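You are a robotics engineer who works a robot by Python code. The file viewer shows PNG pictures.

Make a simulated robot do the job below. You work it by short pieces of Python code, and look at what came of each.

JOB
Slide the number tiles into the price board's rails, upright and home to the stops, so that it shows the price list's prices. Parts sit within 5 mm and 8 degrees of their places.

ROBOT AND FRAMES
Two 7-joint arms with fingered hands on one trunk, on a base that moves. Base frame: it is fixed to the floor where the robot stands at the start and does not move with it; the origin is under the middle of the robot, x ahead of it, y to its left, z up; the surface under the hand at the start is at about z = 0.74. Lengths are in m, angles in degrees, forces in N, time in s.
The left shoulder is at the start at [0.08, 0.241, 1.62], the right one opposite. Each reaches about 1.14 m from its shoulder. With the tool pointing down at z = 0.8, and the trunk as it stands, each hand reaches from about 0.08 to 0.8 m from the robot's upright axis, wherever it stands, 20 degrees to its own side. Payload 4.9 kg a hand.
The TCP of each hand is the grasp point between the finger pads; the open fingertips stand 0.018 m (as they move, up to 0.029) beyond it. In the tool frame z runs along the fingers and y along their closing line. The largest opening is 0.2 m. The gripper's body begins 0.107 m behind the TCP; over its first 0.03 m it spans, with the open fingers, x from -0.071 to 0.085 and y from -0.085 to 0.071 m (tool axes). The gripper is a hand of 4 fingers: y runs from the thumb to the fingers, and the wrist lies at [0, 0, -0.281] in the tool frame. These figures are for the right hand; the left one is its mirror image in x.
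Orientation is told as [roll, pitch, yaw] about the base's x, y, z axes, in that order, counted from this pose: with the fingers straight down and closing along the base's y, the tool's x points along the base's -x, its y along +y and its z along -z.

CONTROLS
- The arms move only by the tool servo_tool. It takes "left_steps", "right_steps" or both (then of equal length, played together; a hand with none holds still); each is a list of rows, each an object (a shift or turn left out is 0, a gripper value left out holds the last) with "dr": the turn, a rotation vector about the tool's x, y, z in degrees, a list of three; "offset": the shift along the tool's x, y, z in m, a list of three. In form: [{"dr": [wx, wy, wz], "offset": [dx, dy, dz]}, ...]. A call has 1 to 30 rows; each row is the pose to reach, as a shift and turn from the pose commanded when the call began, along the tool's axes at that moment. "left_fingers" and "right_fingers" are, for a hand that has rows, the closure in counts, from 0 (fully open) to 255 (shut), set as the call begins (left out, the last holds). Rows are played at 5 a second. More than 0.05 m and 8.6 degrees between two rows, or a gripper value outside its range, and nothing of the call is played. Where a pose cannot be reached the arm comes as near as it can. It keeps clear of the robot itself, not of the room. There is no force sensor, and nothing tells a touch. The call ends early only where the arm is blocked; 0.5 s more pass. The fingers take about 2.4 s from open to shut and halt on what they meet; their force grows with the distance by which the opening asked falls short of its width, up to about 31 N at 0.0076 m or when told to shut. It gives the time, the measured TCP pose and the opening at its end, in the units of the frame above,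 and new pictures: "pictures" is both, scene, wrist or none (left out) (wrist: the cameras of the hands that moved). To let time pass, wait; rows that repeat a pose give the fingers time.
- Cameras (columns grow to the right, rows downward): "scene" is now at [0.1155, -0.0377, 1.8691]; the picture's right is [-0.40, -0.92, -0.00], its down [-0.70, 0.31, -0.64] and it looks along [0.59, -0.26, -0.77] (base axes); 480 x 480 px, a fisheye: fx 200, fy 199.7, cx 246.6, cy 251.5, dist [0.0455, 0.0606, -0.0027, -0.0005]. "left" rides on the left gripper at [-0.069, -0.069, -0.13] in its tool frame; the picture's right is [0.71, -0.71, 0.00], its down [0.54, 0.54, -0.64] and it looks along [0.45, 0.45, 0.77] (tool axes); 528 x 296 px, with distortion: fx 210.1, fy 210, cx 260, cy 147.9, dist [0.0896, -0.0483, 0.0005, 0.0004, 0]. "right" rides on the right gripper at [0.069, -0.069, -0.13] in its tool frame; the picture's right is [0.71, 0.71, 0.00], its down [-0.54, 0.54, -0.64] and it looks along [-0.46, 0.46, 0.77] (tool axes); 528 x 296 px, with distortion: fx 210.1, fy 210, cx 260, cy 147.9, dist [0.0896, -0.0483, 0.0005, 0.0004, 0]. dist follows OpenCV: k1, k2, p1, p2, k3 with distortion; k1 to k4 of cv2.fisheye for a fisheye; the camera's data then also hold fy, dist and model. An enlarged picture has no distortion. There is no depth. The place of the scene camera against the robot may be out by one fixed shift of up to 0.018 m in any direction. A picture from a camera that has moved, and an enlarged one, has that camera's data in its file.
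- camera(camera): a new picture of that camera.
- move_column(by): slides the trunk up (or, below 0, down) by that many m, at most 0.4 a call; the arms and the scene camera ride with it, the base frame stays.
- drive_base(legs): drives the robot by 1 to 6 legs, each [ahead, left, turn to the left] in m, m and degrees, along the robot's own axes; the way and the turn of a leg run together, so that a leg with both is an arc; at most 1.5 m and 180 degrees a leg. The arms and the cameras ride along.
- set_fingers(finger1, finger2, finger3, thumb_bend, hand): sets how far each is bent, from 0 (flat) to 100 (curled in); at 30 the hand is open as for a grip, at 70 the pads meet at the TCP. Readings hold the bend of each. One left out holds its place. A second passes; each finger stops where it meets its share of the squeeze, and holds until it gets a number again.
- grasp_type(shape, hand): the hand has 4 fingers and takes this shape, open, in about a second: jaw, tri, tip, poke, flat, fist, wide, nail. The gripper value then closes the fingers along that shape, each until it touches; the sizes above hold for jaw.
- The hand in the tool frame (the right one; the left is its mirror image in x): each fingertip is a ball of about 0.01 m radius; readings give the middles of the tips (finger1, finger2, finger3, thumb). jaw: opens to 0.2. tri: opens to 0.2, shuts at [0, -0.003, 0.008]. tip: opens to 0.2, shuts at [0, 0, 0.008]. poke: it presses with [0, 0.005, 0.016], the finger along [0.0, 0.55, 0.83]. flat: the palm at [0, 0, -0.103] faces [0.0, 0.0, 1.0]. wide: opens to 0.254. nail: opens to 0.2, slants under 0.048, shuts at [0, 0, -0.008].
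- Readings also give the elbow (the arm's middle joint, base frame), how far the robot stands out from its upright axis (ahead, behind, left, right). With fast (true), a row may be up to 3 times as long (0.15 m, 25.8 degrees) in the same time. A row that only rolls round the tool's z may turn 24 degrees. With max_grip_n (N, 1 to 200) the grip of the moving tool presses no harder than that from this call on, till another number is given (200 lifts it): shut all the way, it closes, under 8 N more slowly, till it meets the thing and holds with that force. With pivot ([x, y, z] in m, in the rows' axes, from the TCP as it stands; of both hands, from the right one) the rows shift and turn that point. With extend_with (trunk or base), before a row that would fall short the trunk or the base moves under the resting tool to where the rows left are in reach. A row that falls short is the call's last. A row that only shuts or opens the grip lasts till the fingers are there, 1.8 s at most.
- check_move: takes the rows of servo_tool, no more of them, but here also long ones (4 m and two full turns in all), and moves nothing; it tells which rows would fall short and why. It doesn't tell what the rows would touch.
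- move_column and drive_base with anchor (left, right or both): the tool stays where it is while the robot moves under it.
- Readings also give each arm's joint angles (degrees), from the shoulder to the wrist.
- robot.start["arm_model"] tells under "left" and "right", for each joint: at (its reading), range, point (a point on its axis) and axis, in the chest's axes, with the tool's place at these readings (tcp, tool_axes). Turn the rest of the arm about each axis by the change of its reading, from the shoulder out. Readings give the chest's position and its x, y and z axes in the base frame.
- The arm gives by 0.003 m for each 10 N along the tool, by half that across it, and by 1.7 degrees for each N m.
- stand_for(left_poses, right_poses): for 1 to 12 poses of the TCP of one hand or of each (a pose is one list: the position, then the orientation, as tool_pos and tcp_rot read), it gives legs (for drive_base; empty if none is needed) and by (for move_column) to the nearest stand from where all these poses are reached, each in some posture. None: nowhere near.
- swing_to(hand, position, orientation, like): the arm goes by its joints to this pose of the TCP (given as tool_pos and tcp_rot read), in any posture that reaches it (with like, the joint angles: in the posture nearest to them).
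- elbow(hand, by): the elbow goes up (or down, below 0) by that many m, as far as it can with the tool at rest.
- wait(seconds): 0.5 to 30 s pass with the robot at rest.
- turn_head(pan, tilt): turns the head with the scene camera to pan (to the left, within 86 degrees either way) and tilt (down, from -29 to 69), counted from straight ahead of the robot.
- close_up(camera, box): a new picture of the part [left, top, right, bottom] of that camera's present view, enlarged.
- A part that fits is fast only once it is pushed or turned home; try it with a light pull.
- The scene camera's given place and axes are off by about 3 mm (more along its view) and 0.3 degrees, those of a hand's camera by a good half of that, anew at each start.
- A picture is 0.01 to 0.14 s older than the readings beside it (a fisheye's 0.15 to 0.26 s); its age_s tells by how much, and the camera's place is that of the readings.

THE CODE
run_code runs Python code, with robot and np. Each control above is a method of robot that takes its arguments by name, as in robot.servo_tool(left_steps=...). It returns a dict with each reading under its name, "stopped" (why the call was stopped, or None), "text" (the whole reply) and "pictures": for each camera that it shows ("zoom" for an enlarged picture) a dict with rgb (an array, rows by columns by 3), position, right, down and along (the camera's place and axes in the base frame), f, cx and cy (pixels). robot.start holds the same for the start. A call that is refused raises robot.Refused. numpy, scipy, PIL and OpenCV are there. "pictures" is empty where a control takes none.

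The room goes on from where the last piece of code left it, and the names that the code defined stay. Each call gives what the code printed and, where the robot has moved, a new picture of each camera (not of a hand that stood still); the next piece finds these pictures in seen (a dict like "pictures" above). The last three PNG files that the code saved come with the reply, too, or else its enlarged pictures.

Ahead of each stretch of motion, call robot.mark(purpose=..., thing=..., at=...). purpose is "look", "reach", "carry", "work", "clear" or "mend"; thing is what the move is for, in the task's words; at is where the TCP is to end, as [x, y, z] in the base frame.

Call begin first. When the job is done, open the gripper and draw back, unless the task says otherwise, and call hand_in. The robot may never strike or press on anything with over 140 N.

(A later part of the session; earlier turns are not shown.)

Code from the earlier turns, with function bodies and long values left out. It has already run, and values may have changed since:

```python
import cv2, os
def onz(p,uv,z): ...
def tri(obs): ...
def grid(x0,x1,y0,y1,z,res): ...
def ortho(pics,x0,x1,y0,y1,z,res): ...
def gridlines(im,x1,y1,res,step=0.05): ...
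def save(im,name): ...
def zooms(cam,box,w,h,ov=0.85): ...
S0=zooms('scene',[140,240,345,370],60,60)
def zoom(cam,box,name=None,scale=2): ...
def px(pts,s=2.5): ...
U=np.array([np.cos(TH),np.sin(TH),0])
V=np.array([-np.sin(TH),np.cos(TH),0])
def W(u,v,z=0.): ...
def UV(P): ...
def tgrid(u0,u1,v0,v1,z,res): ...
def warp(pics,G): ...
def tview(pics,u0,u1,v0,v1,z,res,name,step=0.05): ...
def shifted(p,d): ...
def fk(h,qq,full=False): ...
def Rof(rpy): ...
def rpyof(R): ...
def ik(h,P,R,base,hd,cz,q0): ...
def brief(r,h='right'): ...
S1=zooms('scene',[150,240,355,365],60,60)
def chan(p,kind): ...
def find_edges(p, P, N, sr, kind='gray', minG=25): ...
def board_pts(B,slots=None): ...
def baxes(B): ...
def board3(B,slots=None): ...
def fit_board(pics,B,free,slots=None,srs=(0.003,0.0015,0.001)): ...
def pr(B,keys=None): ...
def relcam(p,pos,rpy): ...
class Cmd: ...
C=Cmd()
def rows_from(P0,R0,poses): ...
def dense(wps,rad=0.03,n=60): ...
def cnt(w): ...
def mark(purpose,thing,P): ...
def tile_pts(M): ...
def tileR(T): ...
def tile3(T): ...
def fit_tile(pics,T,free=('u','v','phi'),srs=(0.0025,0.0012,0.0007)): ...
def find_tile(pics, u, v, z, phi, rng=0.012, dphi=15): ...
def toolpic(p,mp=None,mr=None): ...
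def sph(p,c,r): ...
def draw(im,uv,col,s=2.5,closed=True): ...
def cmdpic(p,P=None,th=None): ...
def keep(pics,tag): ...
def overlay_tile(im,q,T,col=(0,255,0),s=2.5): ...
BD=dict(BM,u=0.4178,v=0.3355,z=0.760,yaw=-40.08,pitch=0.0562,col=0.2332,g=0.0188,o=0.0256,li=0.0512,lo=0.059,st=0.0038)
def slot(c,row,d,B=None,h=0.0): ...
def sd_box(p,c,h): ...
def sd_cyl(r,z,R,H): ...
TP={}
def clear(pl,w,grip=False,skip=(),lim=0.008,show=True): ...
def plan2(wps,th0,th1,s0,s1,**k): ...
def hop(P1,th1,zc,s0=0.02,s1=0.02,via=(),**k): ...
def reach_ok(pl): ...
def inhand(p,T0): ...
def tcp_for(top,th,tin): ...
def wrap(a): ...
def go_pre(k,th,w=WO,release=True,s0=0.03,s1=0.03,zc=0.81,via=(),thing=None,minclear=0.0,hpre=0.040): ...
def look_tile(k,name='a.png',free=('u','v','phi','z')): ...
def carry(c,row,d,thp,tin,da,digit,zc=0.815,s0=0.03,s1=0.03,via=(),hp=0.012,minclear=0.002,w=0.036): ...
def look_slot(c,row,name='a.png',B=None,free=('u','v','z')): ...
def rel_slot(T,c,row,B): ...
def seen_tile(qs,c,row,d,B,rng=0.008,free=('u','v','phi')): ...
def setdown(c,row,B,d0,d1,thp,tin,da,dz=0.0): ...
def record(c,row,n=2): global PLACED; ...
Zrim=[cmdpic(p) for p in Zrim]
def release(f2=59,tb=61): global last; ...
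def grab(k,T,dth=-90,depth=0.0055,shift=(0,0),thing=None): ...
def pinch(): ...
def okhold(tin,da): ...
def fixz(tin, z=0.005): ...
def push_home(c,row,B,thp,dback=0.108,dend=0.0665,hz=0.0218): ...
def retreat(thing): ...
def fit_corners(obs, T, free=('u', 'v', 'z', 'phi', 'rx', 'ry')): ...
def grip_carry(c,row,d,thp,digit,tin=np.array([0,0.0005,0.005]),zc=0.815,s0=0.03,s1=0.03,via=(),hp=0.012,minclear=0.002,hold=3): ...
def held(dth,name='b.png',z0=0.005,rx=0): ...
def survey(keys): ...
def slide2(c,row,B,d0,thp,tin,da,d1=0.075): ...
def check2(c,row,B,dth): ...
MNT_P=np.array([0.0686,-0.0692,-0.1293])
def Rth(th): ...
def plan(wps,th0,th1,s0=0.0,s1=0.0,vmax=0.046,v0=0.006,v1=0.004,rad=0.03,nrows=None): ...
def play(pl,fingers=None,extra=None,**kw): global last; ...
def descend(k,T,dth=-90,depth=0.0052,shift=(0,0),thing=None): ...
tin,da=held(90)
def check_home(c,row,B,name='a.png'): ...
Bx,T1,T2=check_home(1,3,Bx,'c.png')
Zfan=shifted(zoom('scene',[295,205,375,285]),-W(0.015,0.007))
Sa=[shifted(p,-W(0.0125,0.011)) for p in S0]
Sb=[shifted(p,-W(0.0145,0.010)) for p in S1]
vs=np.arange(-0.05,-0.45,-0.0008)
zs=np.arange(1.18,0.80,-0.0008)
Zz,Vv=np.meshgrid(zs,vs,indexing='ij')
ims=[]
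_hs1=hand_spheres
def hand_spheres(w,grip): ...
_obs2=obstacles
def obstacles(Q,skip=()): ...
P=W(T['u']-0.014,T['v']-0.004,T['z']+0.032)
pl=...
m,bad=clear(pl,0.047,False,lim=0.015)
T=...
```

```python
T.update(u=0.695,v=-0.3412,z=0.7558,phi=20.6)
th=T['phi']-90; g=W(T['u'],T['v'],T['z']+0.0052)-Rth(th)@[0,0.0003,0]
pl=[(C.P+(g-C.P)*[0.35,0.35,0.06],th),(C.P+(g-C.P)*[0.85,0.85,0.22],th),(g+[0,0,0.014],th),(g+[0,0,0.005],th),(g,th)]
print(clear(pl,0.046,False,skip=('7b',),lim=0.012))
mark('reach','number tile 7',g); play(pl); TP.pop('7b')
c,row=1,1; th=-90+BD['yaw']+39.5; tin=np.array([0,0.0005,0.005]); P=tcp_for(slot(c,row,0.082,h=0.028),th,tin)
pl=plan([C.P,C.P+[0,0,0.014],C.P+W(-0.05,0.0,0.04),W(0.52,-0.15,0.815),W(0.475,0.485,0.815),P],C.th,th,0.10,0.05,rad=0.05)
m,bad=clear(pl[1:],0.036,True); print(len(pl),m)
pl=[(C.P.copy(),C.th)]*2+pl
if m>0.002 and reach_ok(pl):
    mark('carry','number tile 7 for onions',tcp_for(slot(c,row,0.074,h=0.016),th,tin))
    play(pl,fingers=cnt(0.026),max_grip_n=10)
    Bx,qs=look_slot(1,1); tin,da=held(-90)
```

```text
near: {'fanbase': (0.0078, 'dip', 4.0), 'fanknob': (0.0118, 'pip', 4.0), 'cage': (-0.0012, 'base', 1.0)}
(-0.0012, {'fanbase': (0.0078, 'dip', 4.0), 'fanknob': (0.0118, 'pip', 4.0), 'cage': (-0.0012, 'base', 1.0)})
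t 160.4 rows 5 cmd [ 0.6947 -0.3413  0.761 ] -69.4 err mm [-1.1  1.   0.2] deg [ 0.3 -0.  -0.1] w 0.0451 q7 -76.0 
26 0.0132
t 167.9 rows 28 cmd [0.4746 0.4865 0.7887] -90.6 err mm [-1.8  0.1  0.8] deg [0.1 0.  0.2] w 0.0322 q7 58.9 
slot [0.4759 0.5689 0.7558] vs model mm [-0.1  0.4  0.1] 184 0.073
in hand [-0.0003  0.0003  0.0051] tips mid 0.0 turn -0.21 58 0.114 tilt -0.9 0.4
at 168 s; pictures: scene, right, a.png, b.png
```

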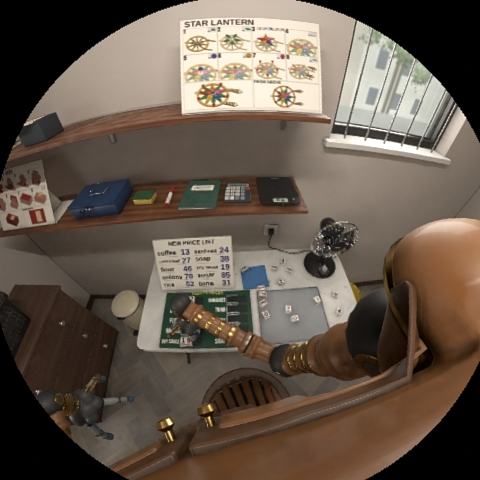

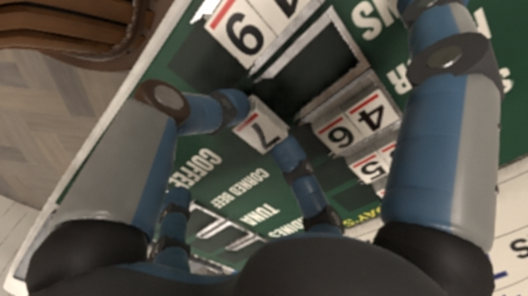

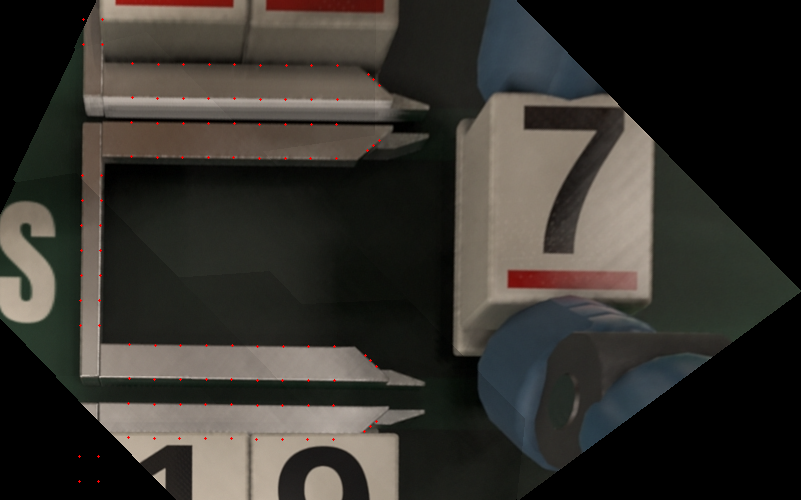

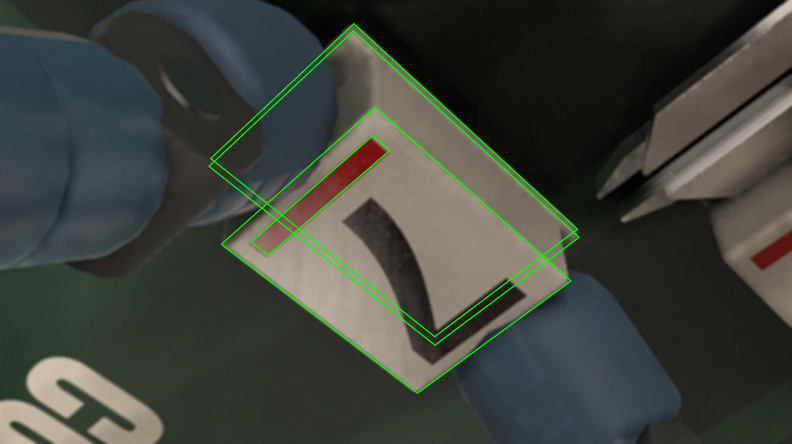

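```python
Zf2=zoom('scene',[295,205,375,285])
a=cv2.cvtColor(Zfan['rgb'],cv2.COLOR_RGB2GRAY).astype(np.float32); b=cv2.cvtColor(Zf2['rgb'],cv2.COLOR_RGB2GRAY).astype(np.float32)
for nm,(x0,y0,x1,y1) in (('hub',(180,210,300,300)),('knob',(120,335,200,410)),('shelf',(10,20,90,100))):
    m=cv2.matchTemplate(b[y0-10:y1+10,x0-10:x1+10],a[y0:y1,x0:x1],cv2.TM_CCOEFF_NORMED); print(nm,np.array(np.unravel_index(m.argmax(),m.shape))-10,m.max().round(2))
qq=[cmdpic(p) for p in zooms('right',[200,0,380,160],124,70)]
for row,d in ((0,0.0145),(0,0.043),(2,0.0145),(2,0.043)): _=seen_tile(qq,1,row,d,Bx,rng=0.005)
r=setdown(1,1,Bx,0.080,0.075,-90,tin,da); record(1,1,1)
go_pre('0b',3.3,w=0.047,s0=0.05,s1=0.03)
T=look_tile('0b'); survey(['2a','3a','7a'])
```

```text
hub [-1  0] 0.91
knob [0 0] 0.99
shelf [-1  0] 1.0
tile {'side': 5.1, 'dist': 20.8, 'top': 16.0, 'ang': -0.2} 26 0.014
tile {'side': -0.6, 'dist': 43.2, 'top': 16.0, 'ang': 0.7} 76 0.142
tile {'side': 0.4, 'dist': 14.3, 'top': 16.0, 'ang': -0.2} 72 0.077
tile {'side': -0.8, 'dist': 42.5, 'top': 16.0, 'ang': -0.6} 74 0.241
t 168.9 rows 4 cmd [0.4748 0.4942 0.7769] -90.4 err mm [-2.4  0.7  0.8] deg [ 0.1  0.  -0. ] w 0.0322 q7 59.7 
rows 18 clear 0.0186
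t 174.4 rows 18 cmd [ 0.5034 -0.0099  0.798 ] 3.3 err mm [-3.4  2.1  1.4] deg [ 0.2  0.2 -0.2] w 0.0466 q7 -88.6 
[0.0, 61.0, 0.0, 61.0] [[0.1452, -0.0003, -0.0132], [0.0005, 0.0329, 0.008], [-0.1429, 0.0001, -0.0104], [-0.0002, -0.0322, 0.0088]]
0b fixed z {'u': 0.5038, 'v': -0.0095, 'z': 0.758, 'phi': 93.7496} 57 0.051 | free {'u': 0.5037, 'v': -0.0097, 'z': 0.7584, 'phi': 93.7454} 57 0.046
2a {'u': 0.5623, 'v': 0.0164, 'z': 0.758, 'phi': 170.7977} 59 0.124
3a {'u': 0.6094, 'v': 0.1481, 'z': 0.758, 'phi': 118.2048} 60 0.122
7a {'u': 0.6657, 'v': 0.1456, 'z': 0.758, 'phi': -100.8559} 58 0.481
at 174 s; pictures: scene, right, a.png
```

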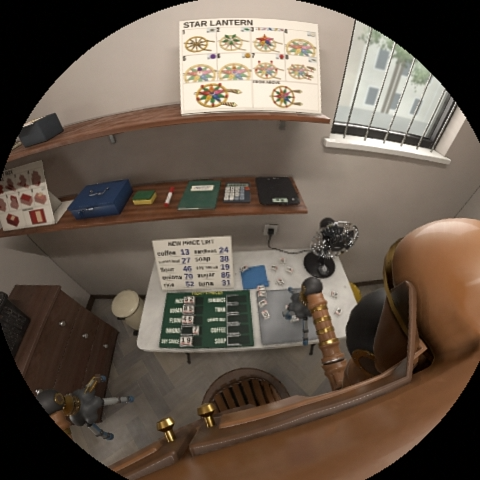

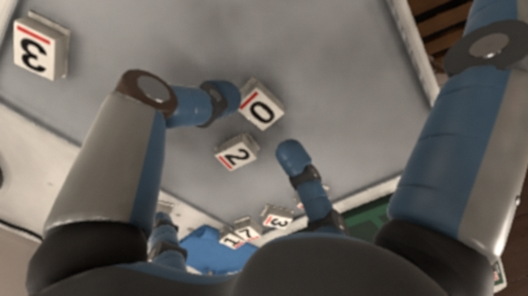

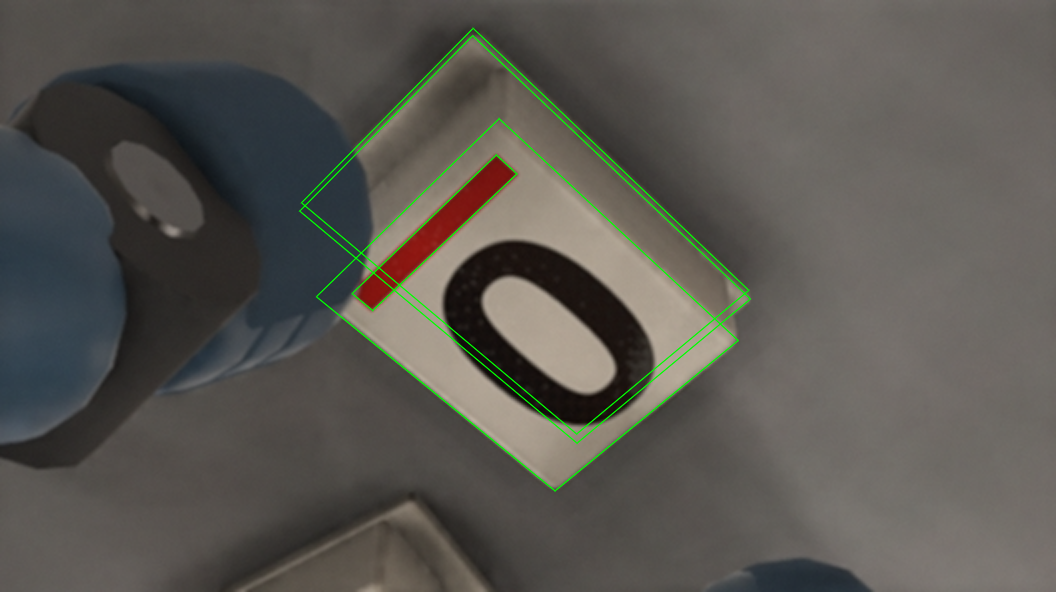

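```python
TP['3a'].update(u=0.6072,v=0.1452)
T['z']=0.758
descend('0b',T)
grip_carry(1,1,0.110,-90,'0',s0=0.03,s1=0.05,hold=2)
Bx,qs=look_slot(1,1); T1=seen_tile(qs,1,1,0.075,Bx); tin,da=held(-90); okhold(tin,da)
s=rel_slot(T1,1,1,Bx)
if abs(s['side'])<2 and abs(s['ang'])<4 and 71<s['dist']<77.5:
    slide2(1,1,Bx,0.107,-90,tin,da)
    Bx=check2(1,1,Bx,-90)
    push_home(1,1,Bx,-90,dend=0.066)
    Bx,T1,T2=check_home(1,1,Bx,'c.png'); record(1,1)
```

```text
t 175.5 rows 4 cmd [ 0.5037 -0.01    0.7632] 3.7 err mm [-1.1  0.8  0.8] deg [ 0.   0.4 -0. ] w 0.0466 q7 -89.2 
rows 19 clear 0.0132
t 180.8 rows 19 cmd [0.4743 0.4585 0.7887] -90.6 err mm [-1.2  1.6  0.7] deg [-0.2  0.1 -0.1] w 0.0389 q7 56.8 
[26.0, 65.0, 19.0, 62.0] [[0.1153, -0.0002, 0.0061], [0.0006, 0.025, 0.0059], [-0.1244, 0.0, 0.004], [0.0003, -0.0264, 0.0068]]
slot [0.4759 0.568  0.7558] vs model mm [-0.  -0.5  0.1] 135 0.064
tile {'side': -0.4, 'dist': 74.9, 'top': 16.0, 'ang': 0.0} 132 0.076
in hand [ 0.0009 -0.001   0.0033] tips mid -0.0007 turn -0.28 58 0.096 tilt -0.8 0.2
t 182.7 rows 7 cmd [0.4762 0.4921 0.7752] -90.3 err mm [-2.4  1.3  0.3] deg [-0.2  0.1 -0.1] w 0.0389 q7 59.8 
slot [0.4762 0.568  0.7561] vs model mm [ 0.2 -0.5  0.4] 131 0.058
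tile {'side': -0.4, 'dist': 46.9, 'top': 16.0, 'ang': 0.4} 160 0.096
in hand [ 0.0001 -0.0005  0.0044] tips mid -0.0007 turn 0.02 59 0.084 tilt -0.1 -0.7
held {'side': 0.3, 'dist': 75.8, 'top': 14.7, 'ang': 0.3}
t 184.6 rows 4 cmd [0.4748 0.46   0.7779] -90.6 err mm [-2.3  0.6 -0.1] deg [0.  0.  0.1] w 0.0465 q7 56.6 
t 187.8 rows 8 cmd [0.4752 0.502  0.7779] -90.6 err mm [-3.1  1.1  0.4] deg [-0.2  0.1 -0. ] w 0.006 q7 61.2 
slot [0.4764 0.5682 0.7563] vs model mm [ 0.4 -0.3  0.6] 125 0.046
tile {'side': -0.1, 'dist': 14.0, 'top': 16.0, 'ang': 0.1} 178 0.124
tile {'side': -0.2, 'dist': 42.5, 'top': 16.0, 'ang': -0.1} 155 0.081
at 188 s; pictures: scene, right, a.png, b.png, c.png
```

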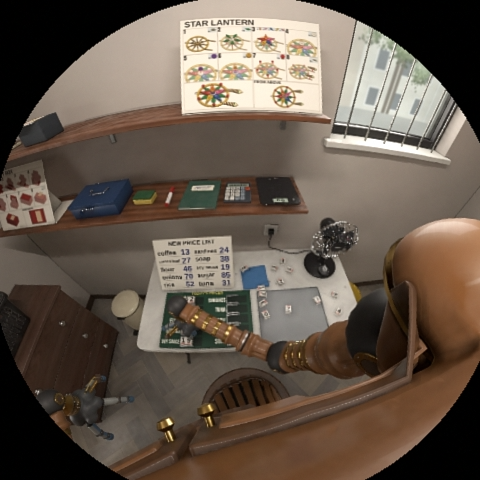

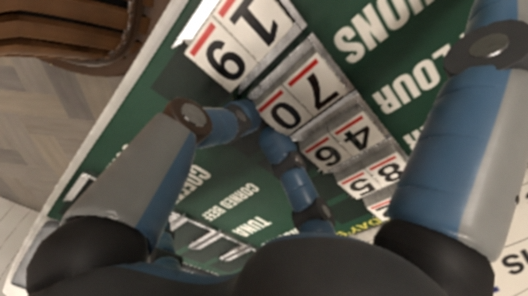

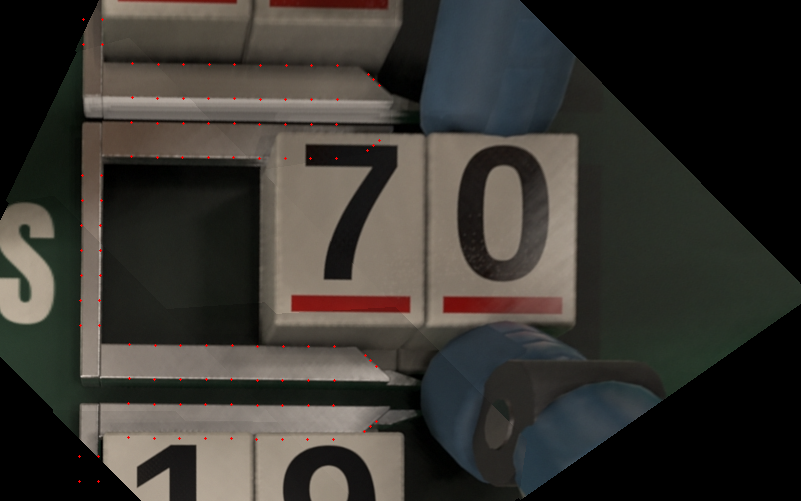

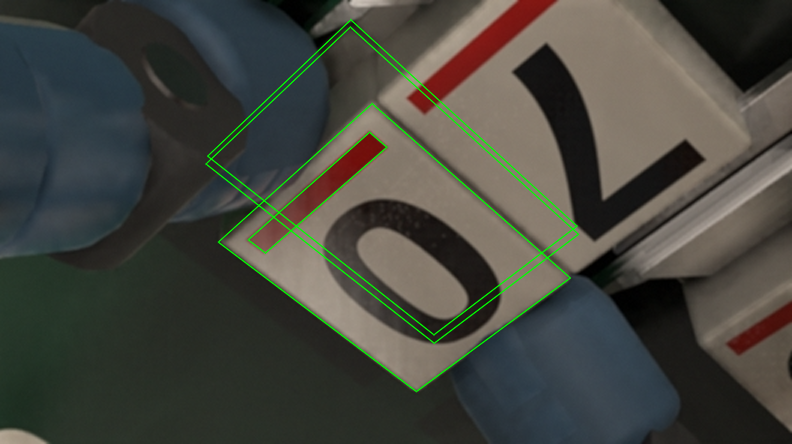

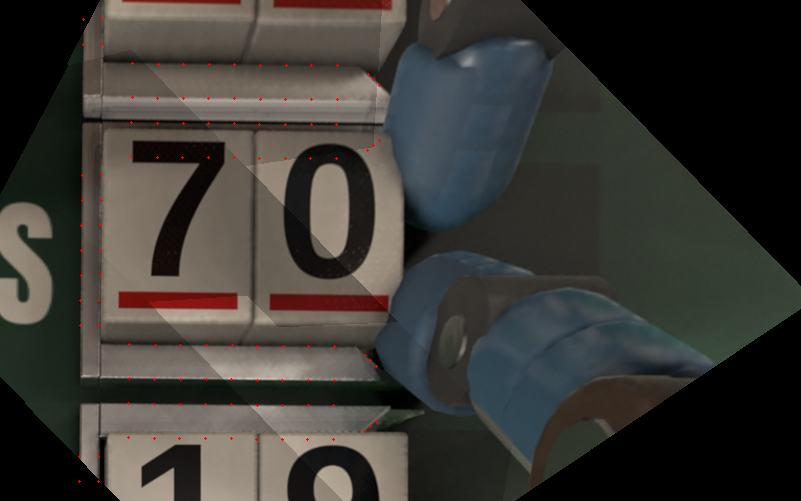

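```python
TP['7a'].update(u=0.6622,v=0.1415,phi=-100.5)
retreat('onions tiles')
go_pre('3a',28.2,w=0.046,release=False,s0=0.03,s1=0.03)
T=look_tile('3a'); survey(['7a','1a'])
Z2=zooms('right',[200,0,400,230],124,70); keep(Z2,'rim2'); Z2=[cmdpic(p) for p in Z2]
_=tview(Z2,0.52,0.74,0.07,0.25,0.746,0.00025,'b.png',0.02); print(UV(Z2[0]['position']),UV(Zrim[0]['position']))
```

```text
t 188.8 rows 3 cmd [0.475  0.478  0.8019] -90.6 err mm [-1.6  0.7  0.8] deg [ 0.1 -0.1 -0. ] w 0.0067 q7 58.6 
rows 19 clear 0.024
t 192.9 rows 19 cmd [0.6072 0.1452 0.798 ] 28.2 err mm [-1.2  0.8 -0.3] deg [ 0.4  0.2 -0.2] w 0.0473 q7 -106.6 
[0.0, 61.0, 0.0, 60.0] [[0.1462, -0.0005, -0.0132], [0.0, 0.033, 0.008], [-0.1464, -0.0002, -0.0132], [0.0001, -0.0323, 0.0078]]
3a fixed z {'u': 0.6077, 'v': 0.1446, 'z': 0.758, 'phi': 118.4966} 49 0.102 | free {'u': 0.6074, 'v': 0.1438, 'z': 0.7593, 'phi': 118.3796} 49 0.037
7a {'u': 0.6639, 'v': 0.1415, 'z': 0.758, 'phi': -100.116} 41 0.108
1a {'u': 0.7009, 'v': 0.1432, 'z': 0.7579, 'phi': -84.4374} 32 0.117
[0.5794431  0.05179682 0.9273    ] [0.43141571 0.14894475 0.9273    ]
at 193 s; pictures: scene, right, a.png, b.png
```

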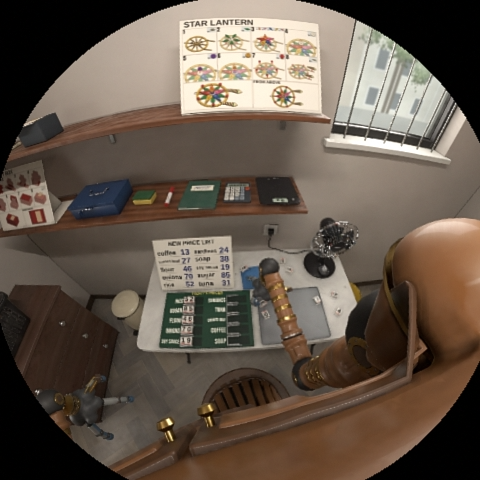

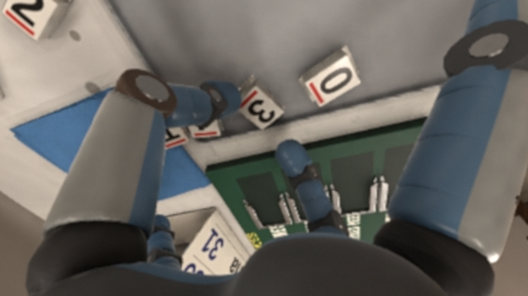

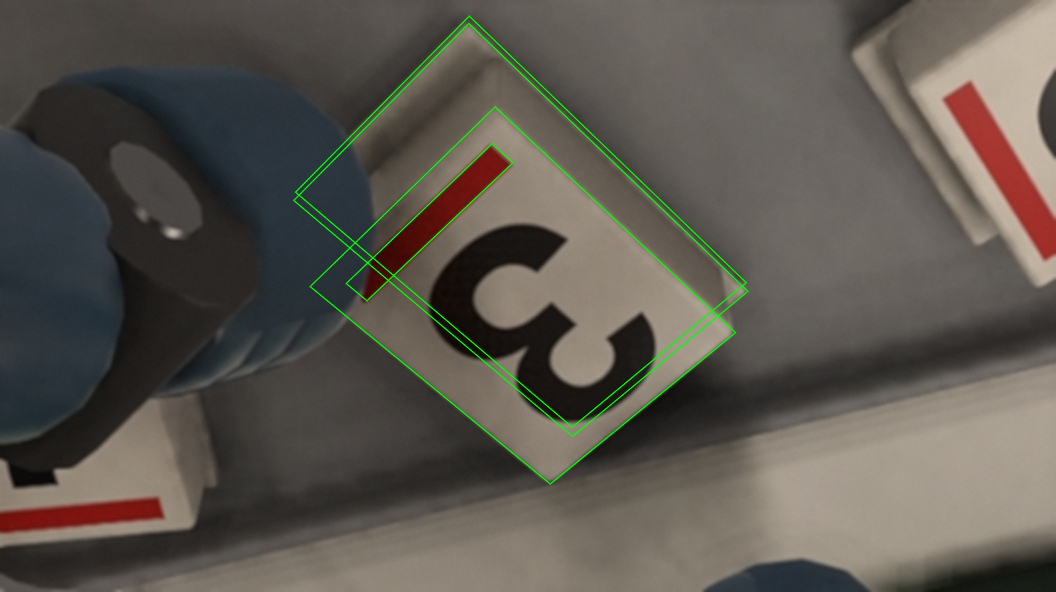

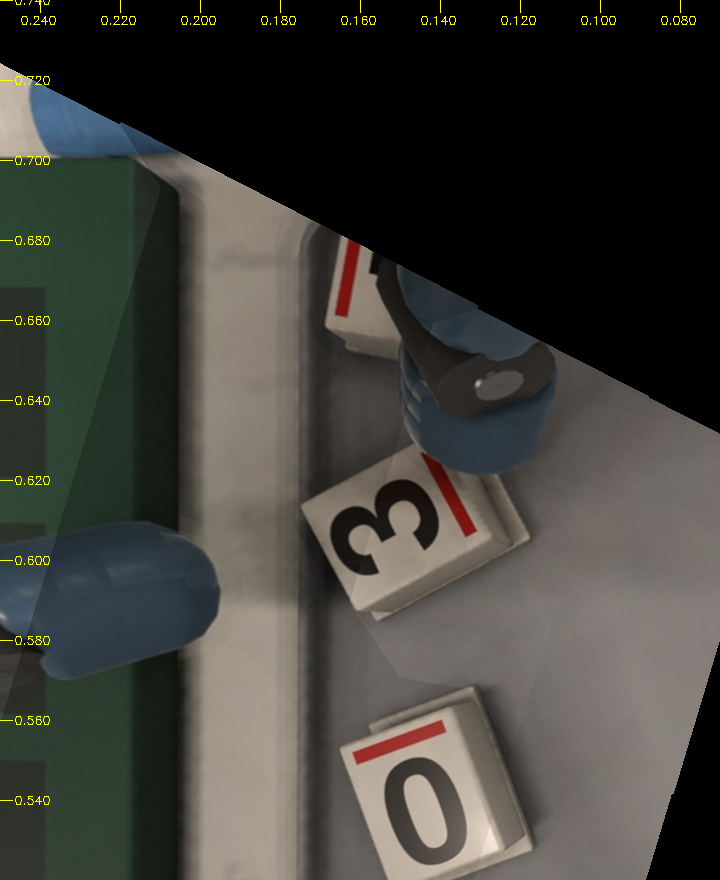

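```python
def rake(k,T,dth,sgn,dist=0.013,up=0.0055):
    # sgn: +1 draws the tile toward its top, -1 toward its red bar
    th=C.th+wrap(T['phi']+dth-C.th); e=sgn*(np.cos(np.radians(T['phi']))*U+np.sin(np.radians(T['phi']))*V)
    g=W(T['u'],T['v'],T['z']+0.0052)+e*0.0022; z=lambda h: np.array([0,0,h])
    pl=[(g+z(0.029)+(C.P-g)*[0.4,0.4,0],th),(g+z(0.018),th),(g+z(up+0.004),th),(g+z(up+0.0005),th),(g+e*dist*0.3+z(up),th),(g+e*dist*0.7+z(up-0.0007),th),(g+e*dist*0.95+z(up-0.003),th),(g+e*dist+z(0),th)]
    print(clear(pl,0.047,False,skip=(k,),lim=0.003,show=False))
    mark('reach','number tile '+k[0],pl[-1][0]); play(pl)
    c=UV(W(T['u'],T['v'],T['z'])+e*(dist-0.003)); TP[k].update(u=c[0],v=c[1])
T.update(u=0.6076,v=0.1443,z=0.7584)
rake('3a',T,-90,-1)
T=look_tile('3a'); print('tool',(C.R.T@(W(T['u'],T['v'],T['z'])-C.P)).round(4),wrap(T['phi']-90-C.th))
```

```text
(-0.0019, {'rim': (-0.0019, 'tip', 7.0)})
t 195.0 rows 8 cmd [0.6148 0.1309 0.7636] 28.4 err mm [-2.3  0.9  0.1] deg [0.  0.2 0. ] w 0.0477 q7 -109.0 
3a fixed z {'u': 0.6127, 'v': 0.1359, 'z': 0.758, 'phi': 118.4756} 53 0.072 | free {'u': 0.6125, 'v': 0.1353, 'z': 0.7588, 'phi': 118.6158} 54 0.069
tool [-0.      0.0049  0.0048] 0.2361851330332172
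at 195 s; pictures: scene, right, a.png
```

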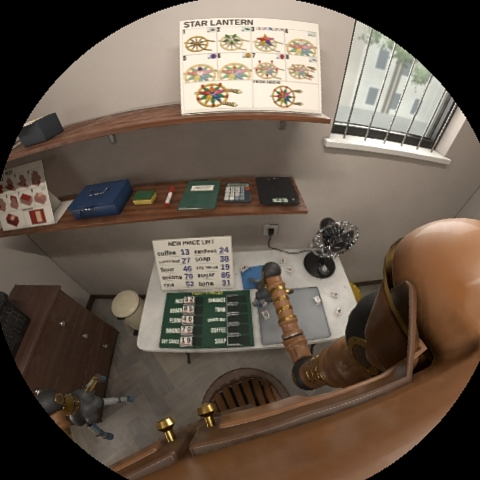

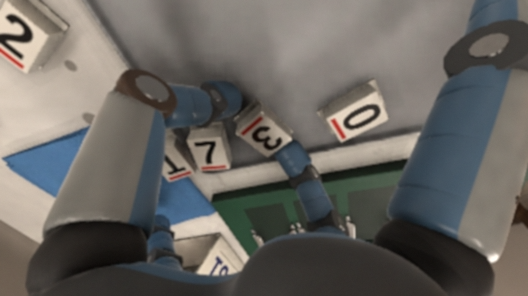

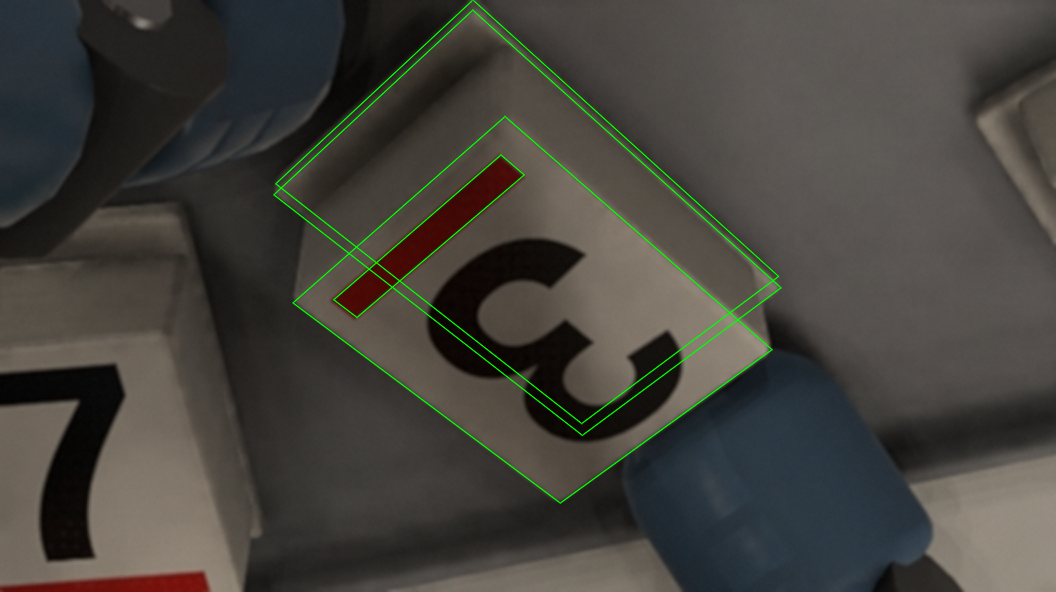

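```python
TP.pop('3a')
grip_carry(0,3,0.083,-90,'3',s0=0.025,s1=0.02,hold=3,zc=0.812)
Bx,qs=look_slot(0,3); tin,da=held(-90)
```

```text
rows 21 clear 0.0132
t 200.4 rows 21 cmd [0.5847 0.2512 0.7887] -90.6 err mm [-0.9  0.4  1.2] deg [0.1 0.  0.1] w 0.0373 q7 25.4 
[24.0, 64.0, 26.0, 63.0] [[0.118, -0.0001, 0.0055], [0.0001, 0.0251, 0.0077], [-0.1162, 0.0003, 0.0068], [0.0001, -0.0264, 0.0075]]
slot [0.5861 0.3349 0.756 ] vs model mm [0.1 0.7 0.3] 238 0.07
in hand [ 0.0004 -0.0007  0.0029] tips mid -0.0006 turn 0.03 60 0.122 tilt -0.6 0.4
at 200 s; pictures: scene, right, a.png, b.png
```

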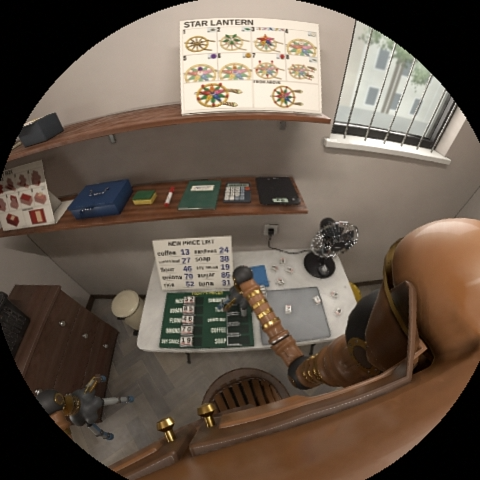

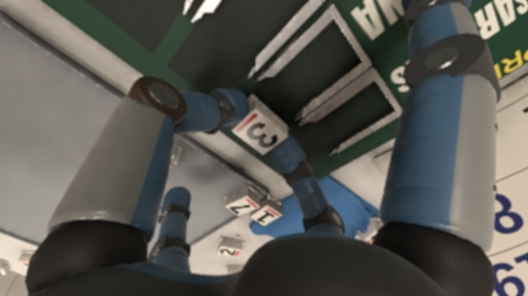

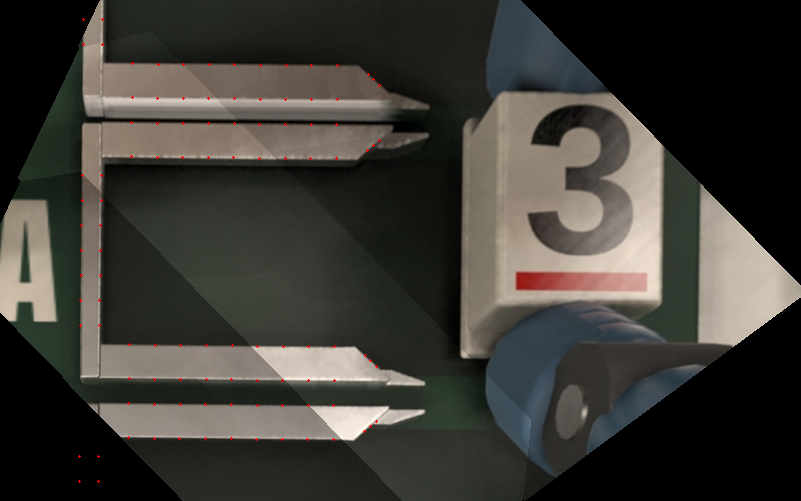

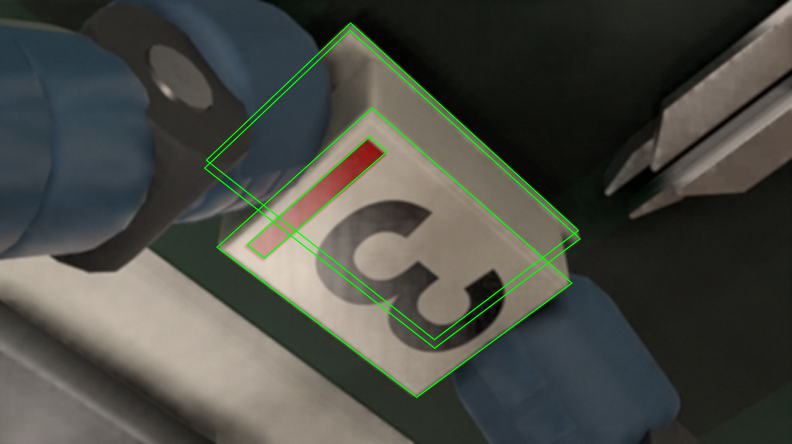

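```python
def fixz(tin,zmin=0.0045):
    if tin[2]>=zmin: return tin
    d=tin-MNT_P; t=MNT_P+d*(zmin-MNT_P[2])/d[2]; t[:2]=0.5*(t[:2]+tin[:2]); return t
r=setdown(0,3,Bx,0.080,0.075,-90,fixz(tin),da); record(0,3,1)
TP['1a'].update(u=0.7013,v=0.1442)
go_pre('1a',-174.3,w=0.046,s0=0.05,s1=0.02,via=[(0.64,0.15,0.81)],minclear=0.004)
T=look_tile('1a',free=('u','v','phi','z','rx','ry'))
Z=zoom('right',[180,40,380,190],'b.png',2.5)
```

```text
t 201.5 rows 4 cmd [0.5855 0.2599 0.7765] -90.6 err mm [-2.2  1.3  0.1] deg [0.1 0.  0.2] w 0.0373 q7 26.3 
rows 16 clear 0.015
t 205.9 rows 16 cmd [0.7013 0.1442 0.7979] -174.3 err mm [-2.5 -1.   0.7] deg [-0.   0.1 -0.1] w 0.0455 q7 92.4 
[0.0, 61.0, 0.0, 61.0] [[0.146, 0.0008, -0.0135], [-0.0004, 0.0318, 0.0082], [-0.1465, -0.0001, -0.0129], [-0.0001, -0.0327, 0.0076]]
1a fixed z {'u': 0.7016, 'v': 0.1457, 'z': 0.7579, 'phi': -87.1143, 'rx': 3.8707, 'ry': 2.0788} 46 0.058 | free {'u': 0.7013, 'v': 0.145, 'z': 0.7563, 'phi': -86.7742, 'rx': 6.1257, 'ry': 0.451} 47 0.076
at 206 s; pictures: scene, right, a.png, b.png
```

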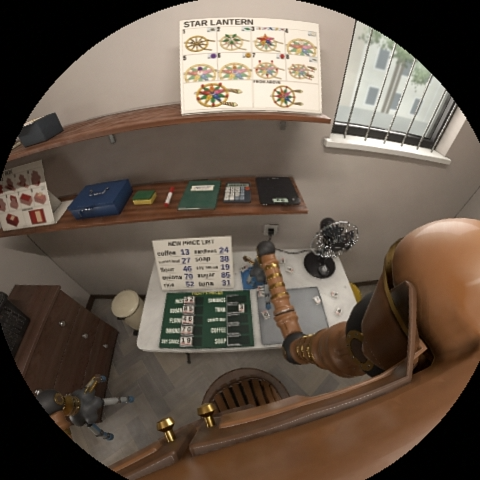

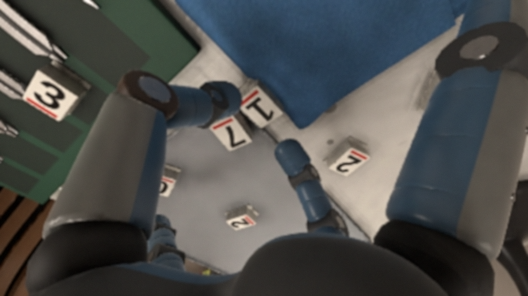

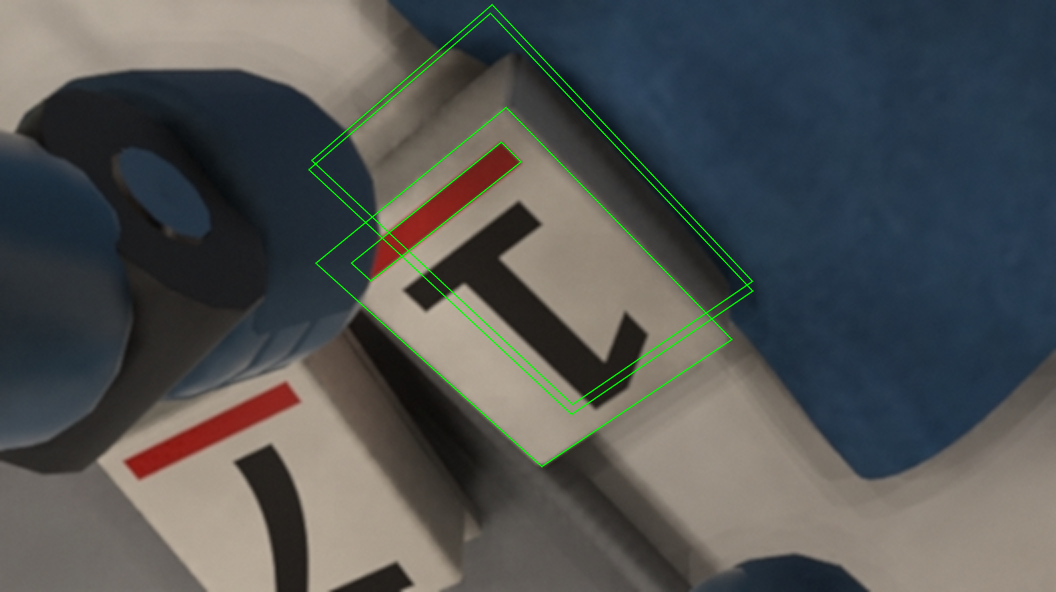

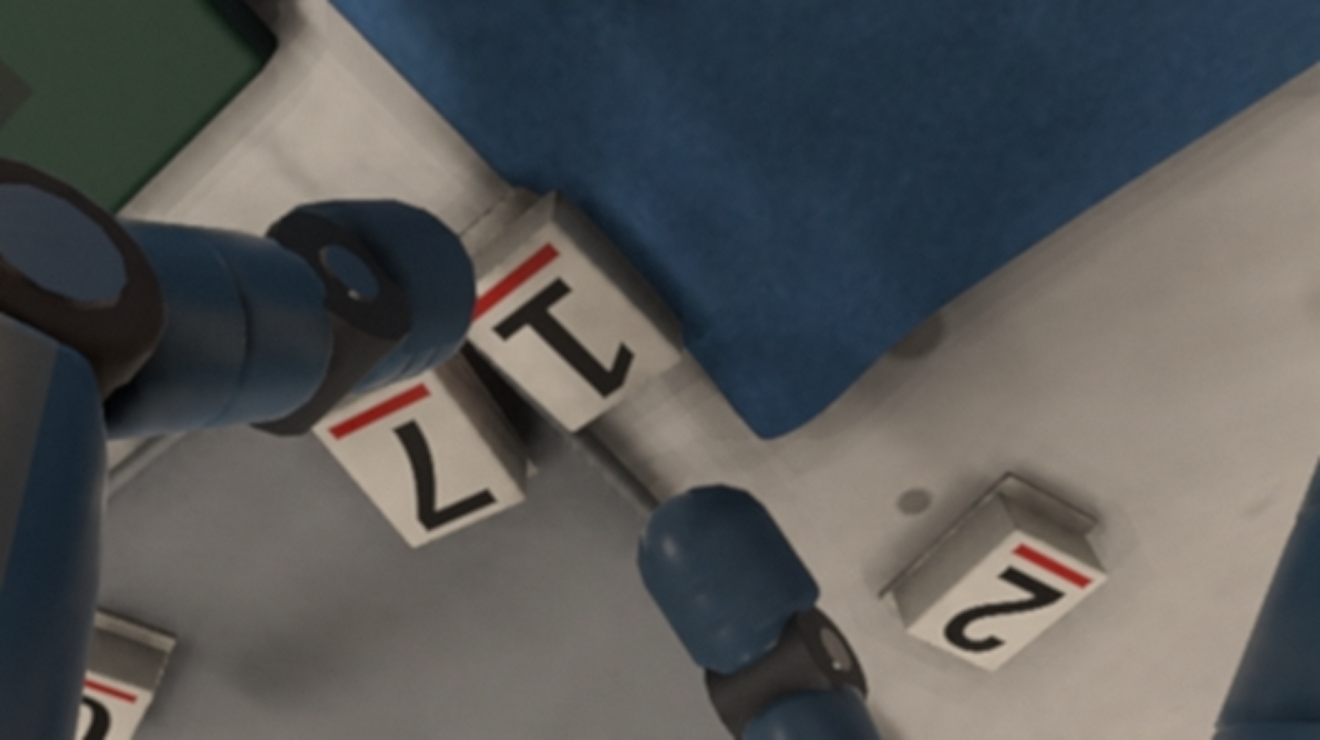

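```python
T.update(u=0.7014,v=0.1452,z=0.757,phi=-86.9)
descend('1a',T,depth=0.005,shift=(-0.0018,0))
Z=zoom('right',[180,60,380,200],'c.png',2)
grip_carry(0,3,0.111,-90,'1',s0=0.035,s1=0.02,hold=2,zc=0.812,via=[(0.63,0.16,0.812)],hp=0.013)
Bx,qs=look_slot(0,3); T1=seen_tile(qs,0,3,0.075,Bx); tin,da=held(-90,rx=5)
```

```text
near: {'rim': (0.0024, 'tip', 3.0)}
t 207.0 rows 4 cmd [0.6996 0.1455 0.762 ] -176.9 err mm [-0.9  0.1 -0.6] deg [-0.   0.3  0.2] w 0.0455 q7 95.0 
rows 17 clear 0.0142
t 211.5 rows 17 cmd [0.5844 0.2232 0.7897] -90.6 err mm [-1.9  0.4  0.4] deg [ 0.1 -0.1 -0. ] w 0.0338 q7 22.1 
[24.0, 65.0, 26.0, 63.0] [[0.1191, -0.0007, 0.0054], [-0.0004, 0.0242, 0.0068], [-0.1148, -0.0005, 0.0076], [-0.0003, -0.0259, 0.0064]]
slot [0.5857 0.3353 0.7554] vs model mm [-0.3  1.1 -0.3] 161 0.05
tile {'side': -0.2, 'dist': 74.3, 'top': 16.0, 'ang': 0.5} 145 0.076
in hand [-0.0004 -0.0003  0.0069] tips mid -0.0008 turn -0.97 56 0.094 tilt 7.0 -1.5
at 212 s; pictures: scene, right, c.png, a.png, b.png
```

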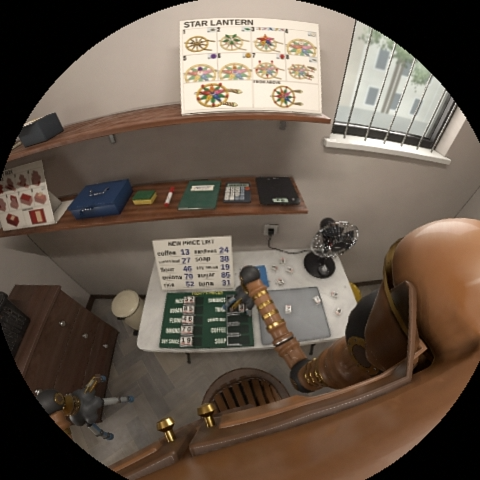

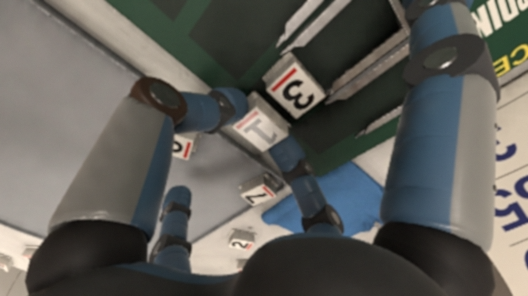

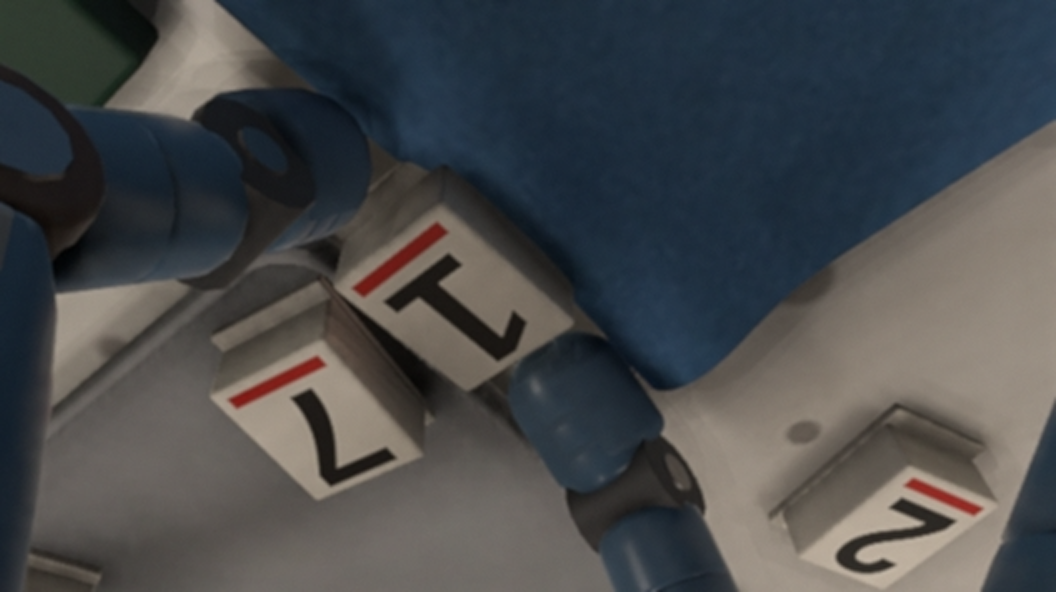

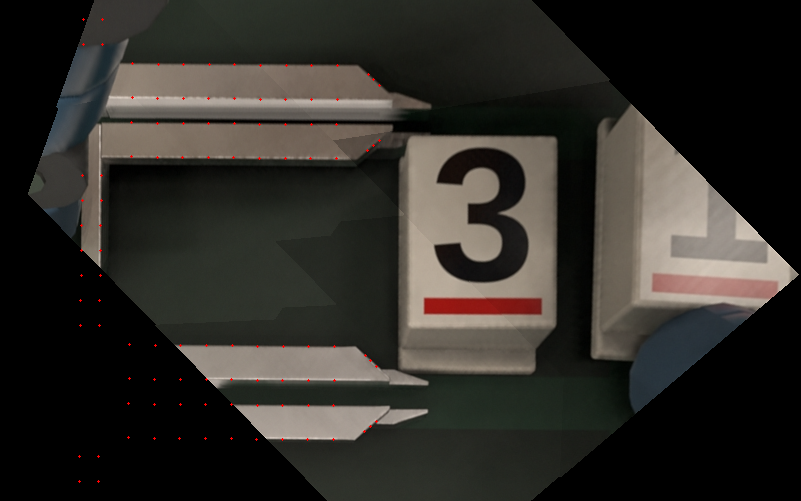

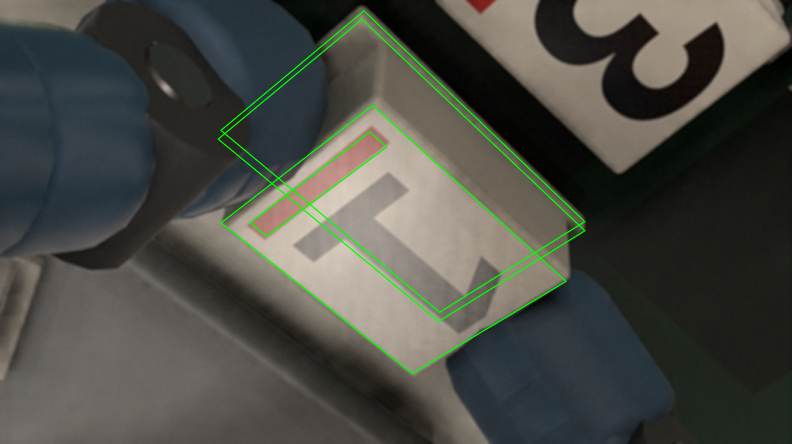

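```python
tin=np.array([0.0002,-0.0006,0.0072])   # height includes the low trailing edge
slide2(0,3,Bx,0.110,-90,tin,-0.7,d1=0.078)
th=-90+Bx['yaw']+39.5; at=lambda d,h=0: tcp_for(slot(0,3,d,Bx,0.0218+h),th,np.array([0,0.0003,0]))
mark('work','push the tiles for tuna home',at(0.066))
p0=C.P.copy(); a=at(0.109)
play([(p0,C.th)]+[(p0+(a-p0)*f,th) for f in (0.15,0.6,1.0)],fingers=cnt(0.046))
Bx,qs=look_slot(0,3,B=Bx); T1=seen_tile(qs,0,3,0.048,Bx); T2=seen_tile(qs,0,3,0.077,Bx)
```

```text
t 213.3 rows 7 cmd [0.5855 0.2571 0.7786] -89.9 err mm [-2.3  0.1 -0.2] deg [-0.1  0.1 -0. ] w 0.0338 q7 25.4 
t 215.5 rows 4 cmd [0.5843 0.2263 0.7772] -90.6 err mm [-1.2  1.1  0.9] deg [0.1 0.2 0.3] w 0.0467 q7 22.1 
slot [0.5854 0.3362 0.7564] vs model mm [-0.6  2.   0.7] 136 0.089
tile {'side': -0.5, 'dist': 48.0, 'top': 16.0, 'ang': -0.5} 203 0.054
tile {'side': -1.3, 'dist': 77.3, 'top': 16.0, 'ang': -0.2} 118 0.072
at 216 s; pictures: scene, right, a.png
```

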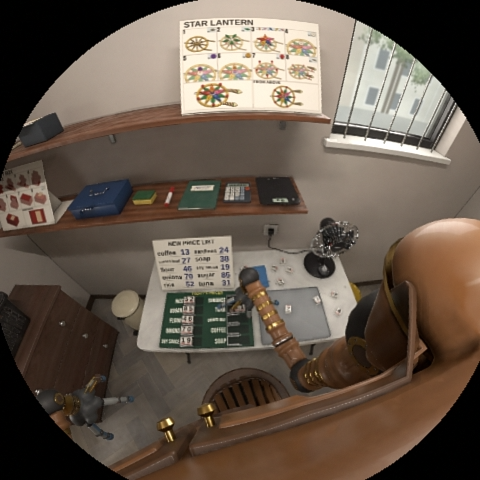

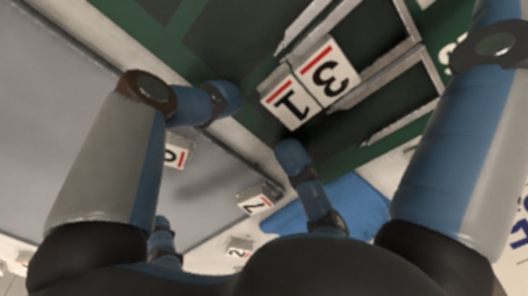

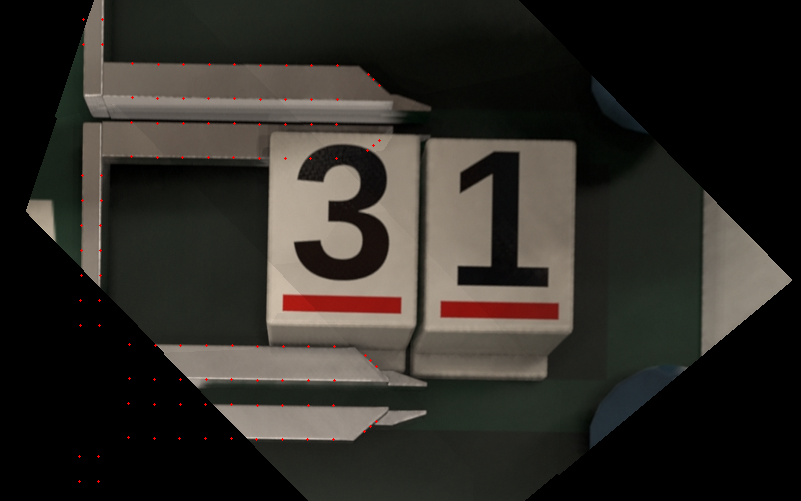

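```python
Bx['v']-=0.0008; Bx['z']-=0.0005
at=lambda d,h=0: tcp_for(slot(0,3,d,Bx,0.0218+h),th,np.array([0,0.0003,0]))
dback,dend=0.108,0.066
ds=[dback,dback-0.001]+list(dback-0.001+(dend-dback+0.001)*np.array([0.12,0.35,0.6,0.8,0.93,1.0]))
play([(at(d),th) for d in ds],fingers=cnt(0.006))
Bx,T1,T2=check_home(0,3,Bx,'c.png'); record(0,3)
```

```text
t 217.6 rows 8 cmd [0.5844 0.2694 0.7777] -90.6 err mm [-3.4  0.8  0.6] deg [0.1 0.2 0.2] w 0.0084 q7 27.5 
slot [0.5861 0.3359 0.7558] vs model mm [0.1 1.7 0.1] 180 0.07
tile {'side': 0.0, 'dist': 14.1, 'top': 16.0, 'ang': -0.1} 177 0.089
tile {'side': -0.4, 'dist': 42.6, 'top': 16.0, 'ang': -0.3} 142 0.058
at 218 s; pictures: scene, right, c.png
```

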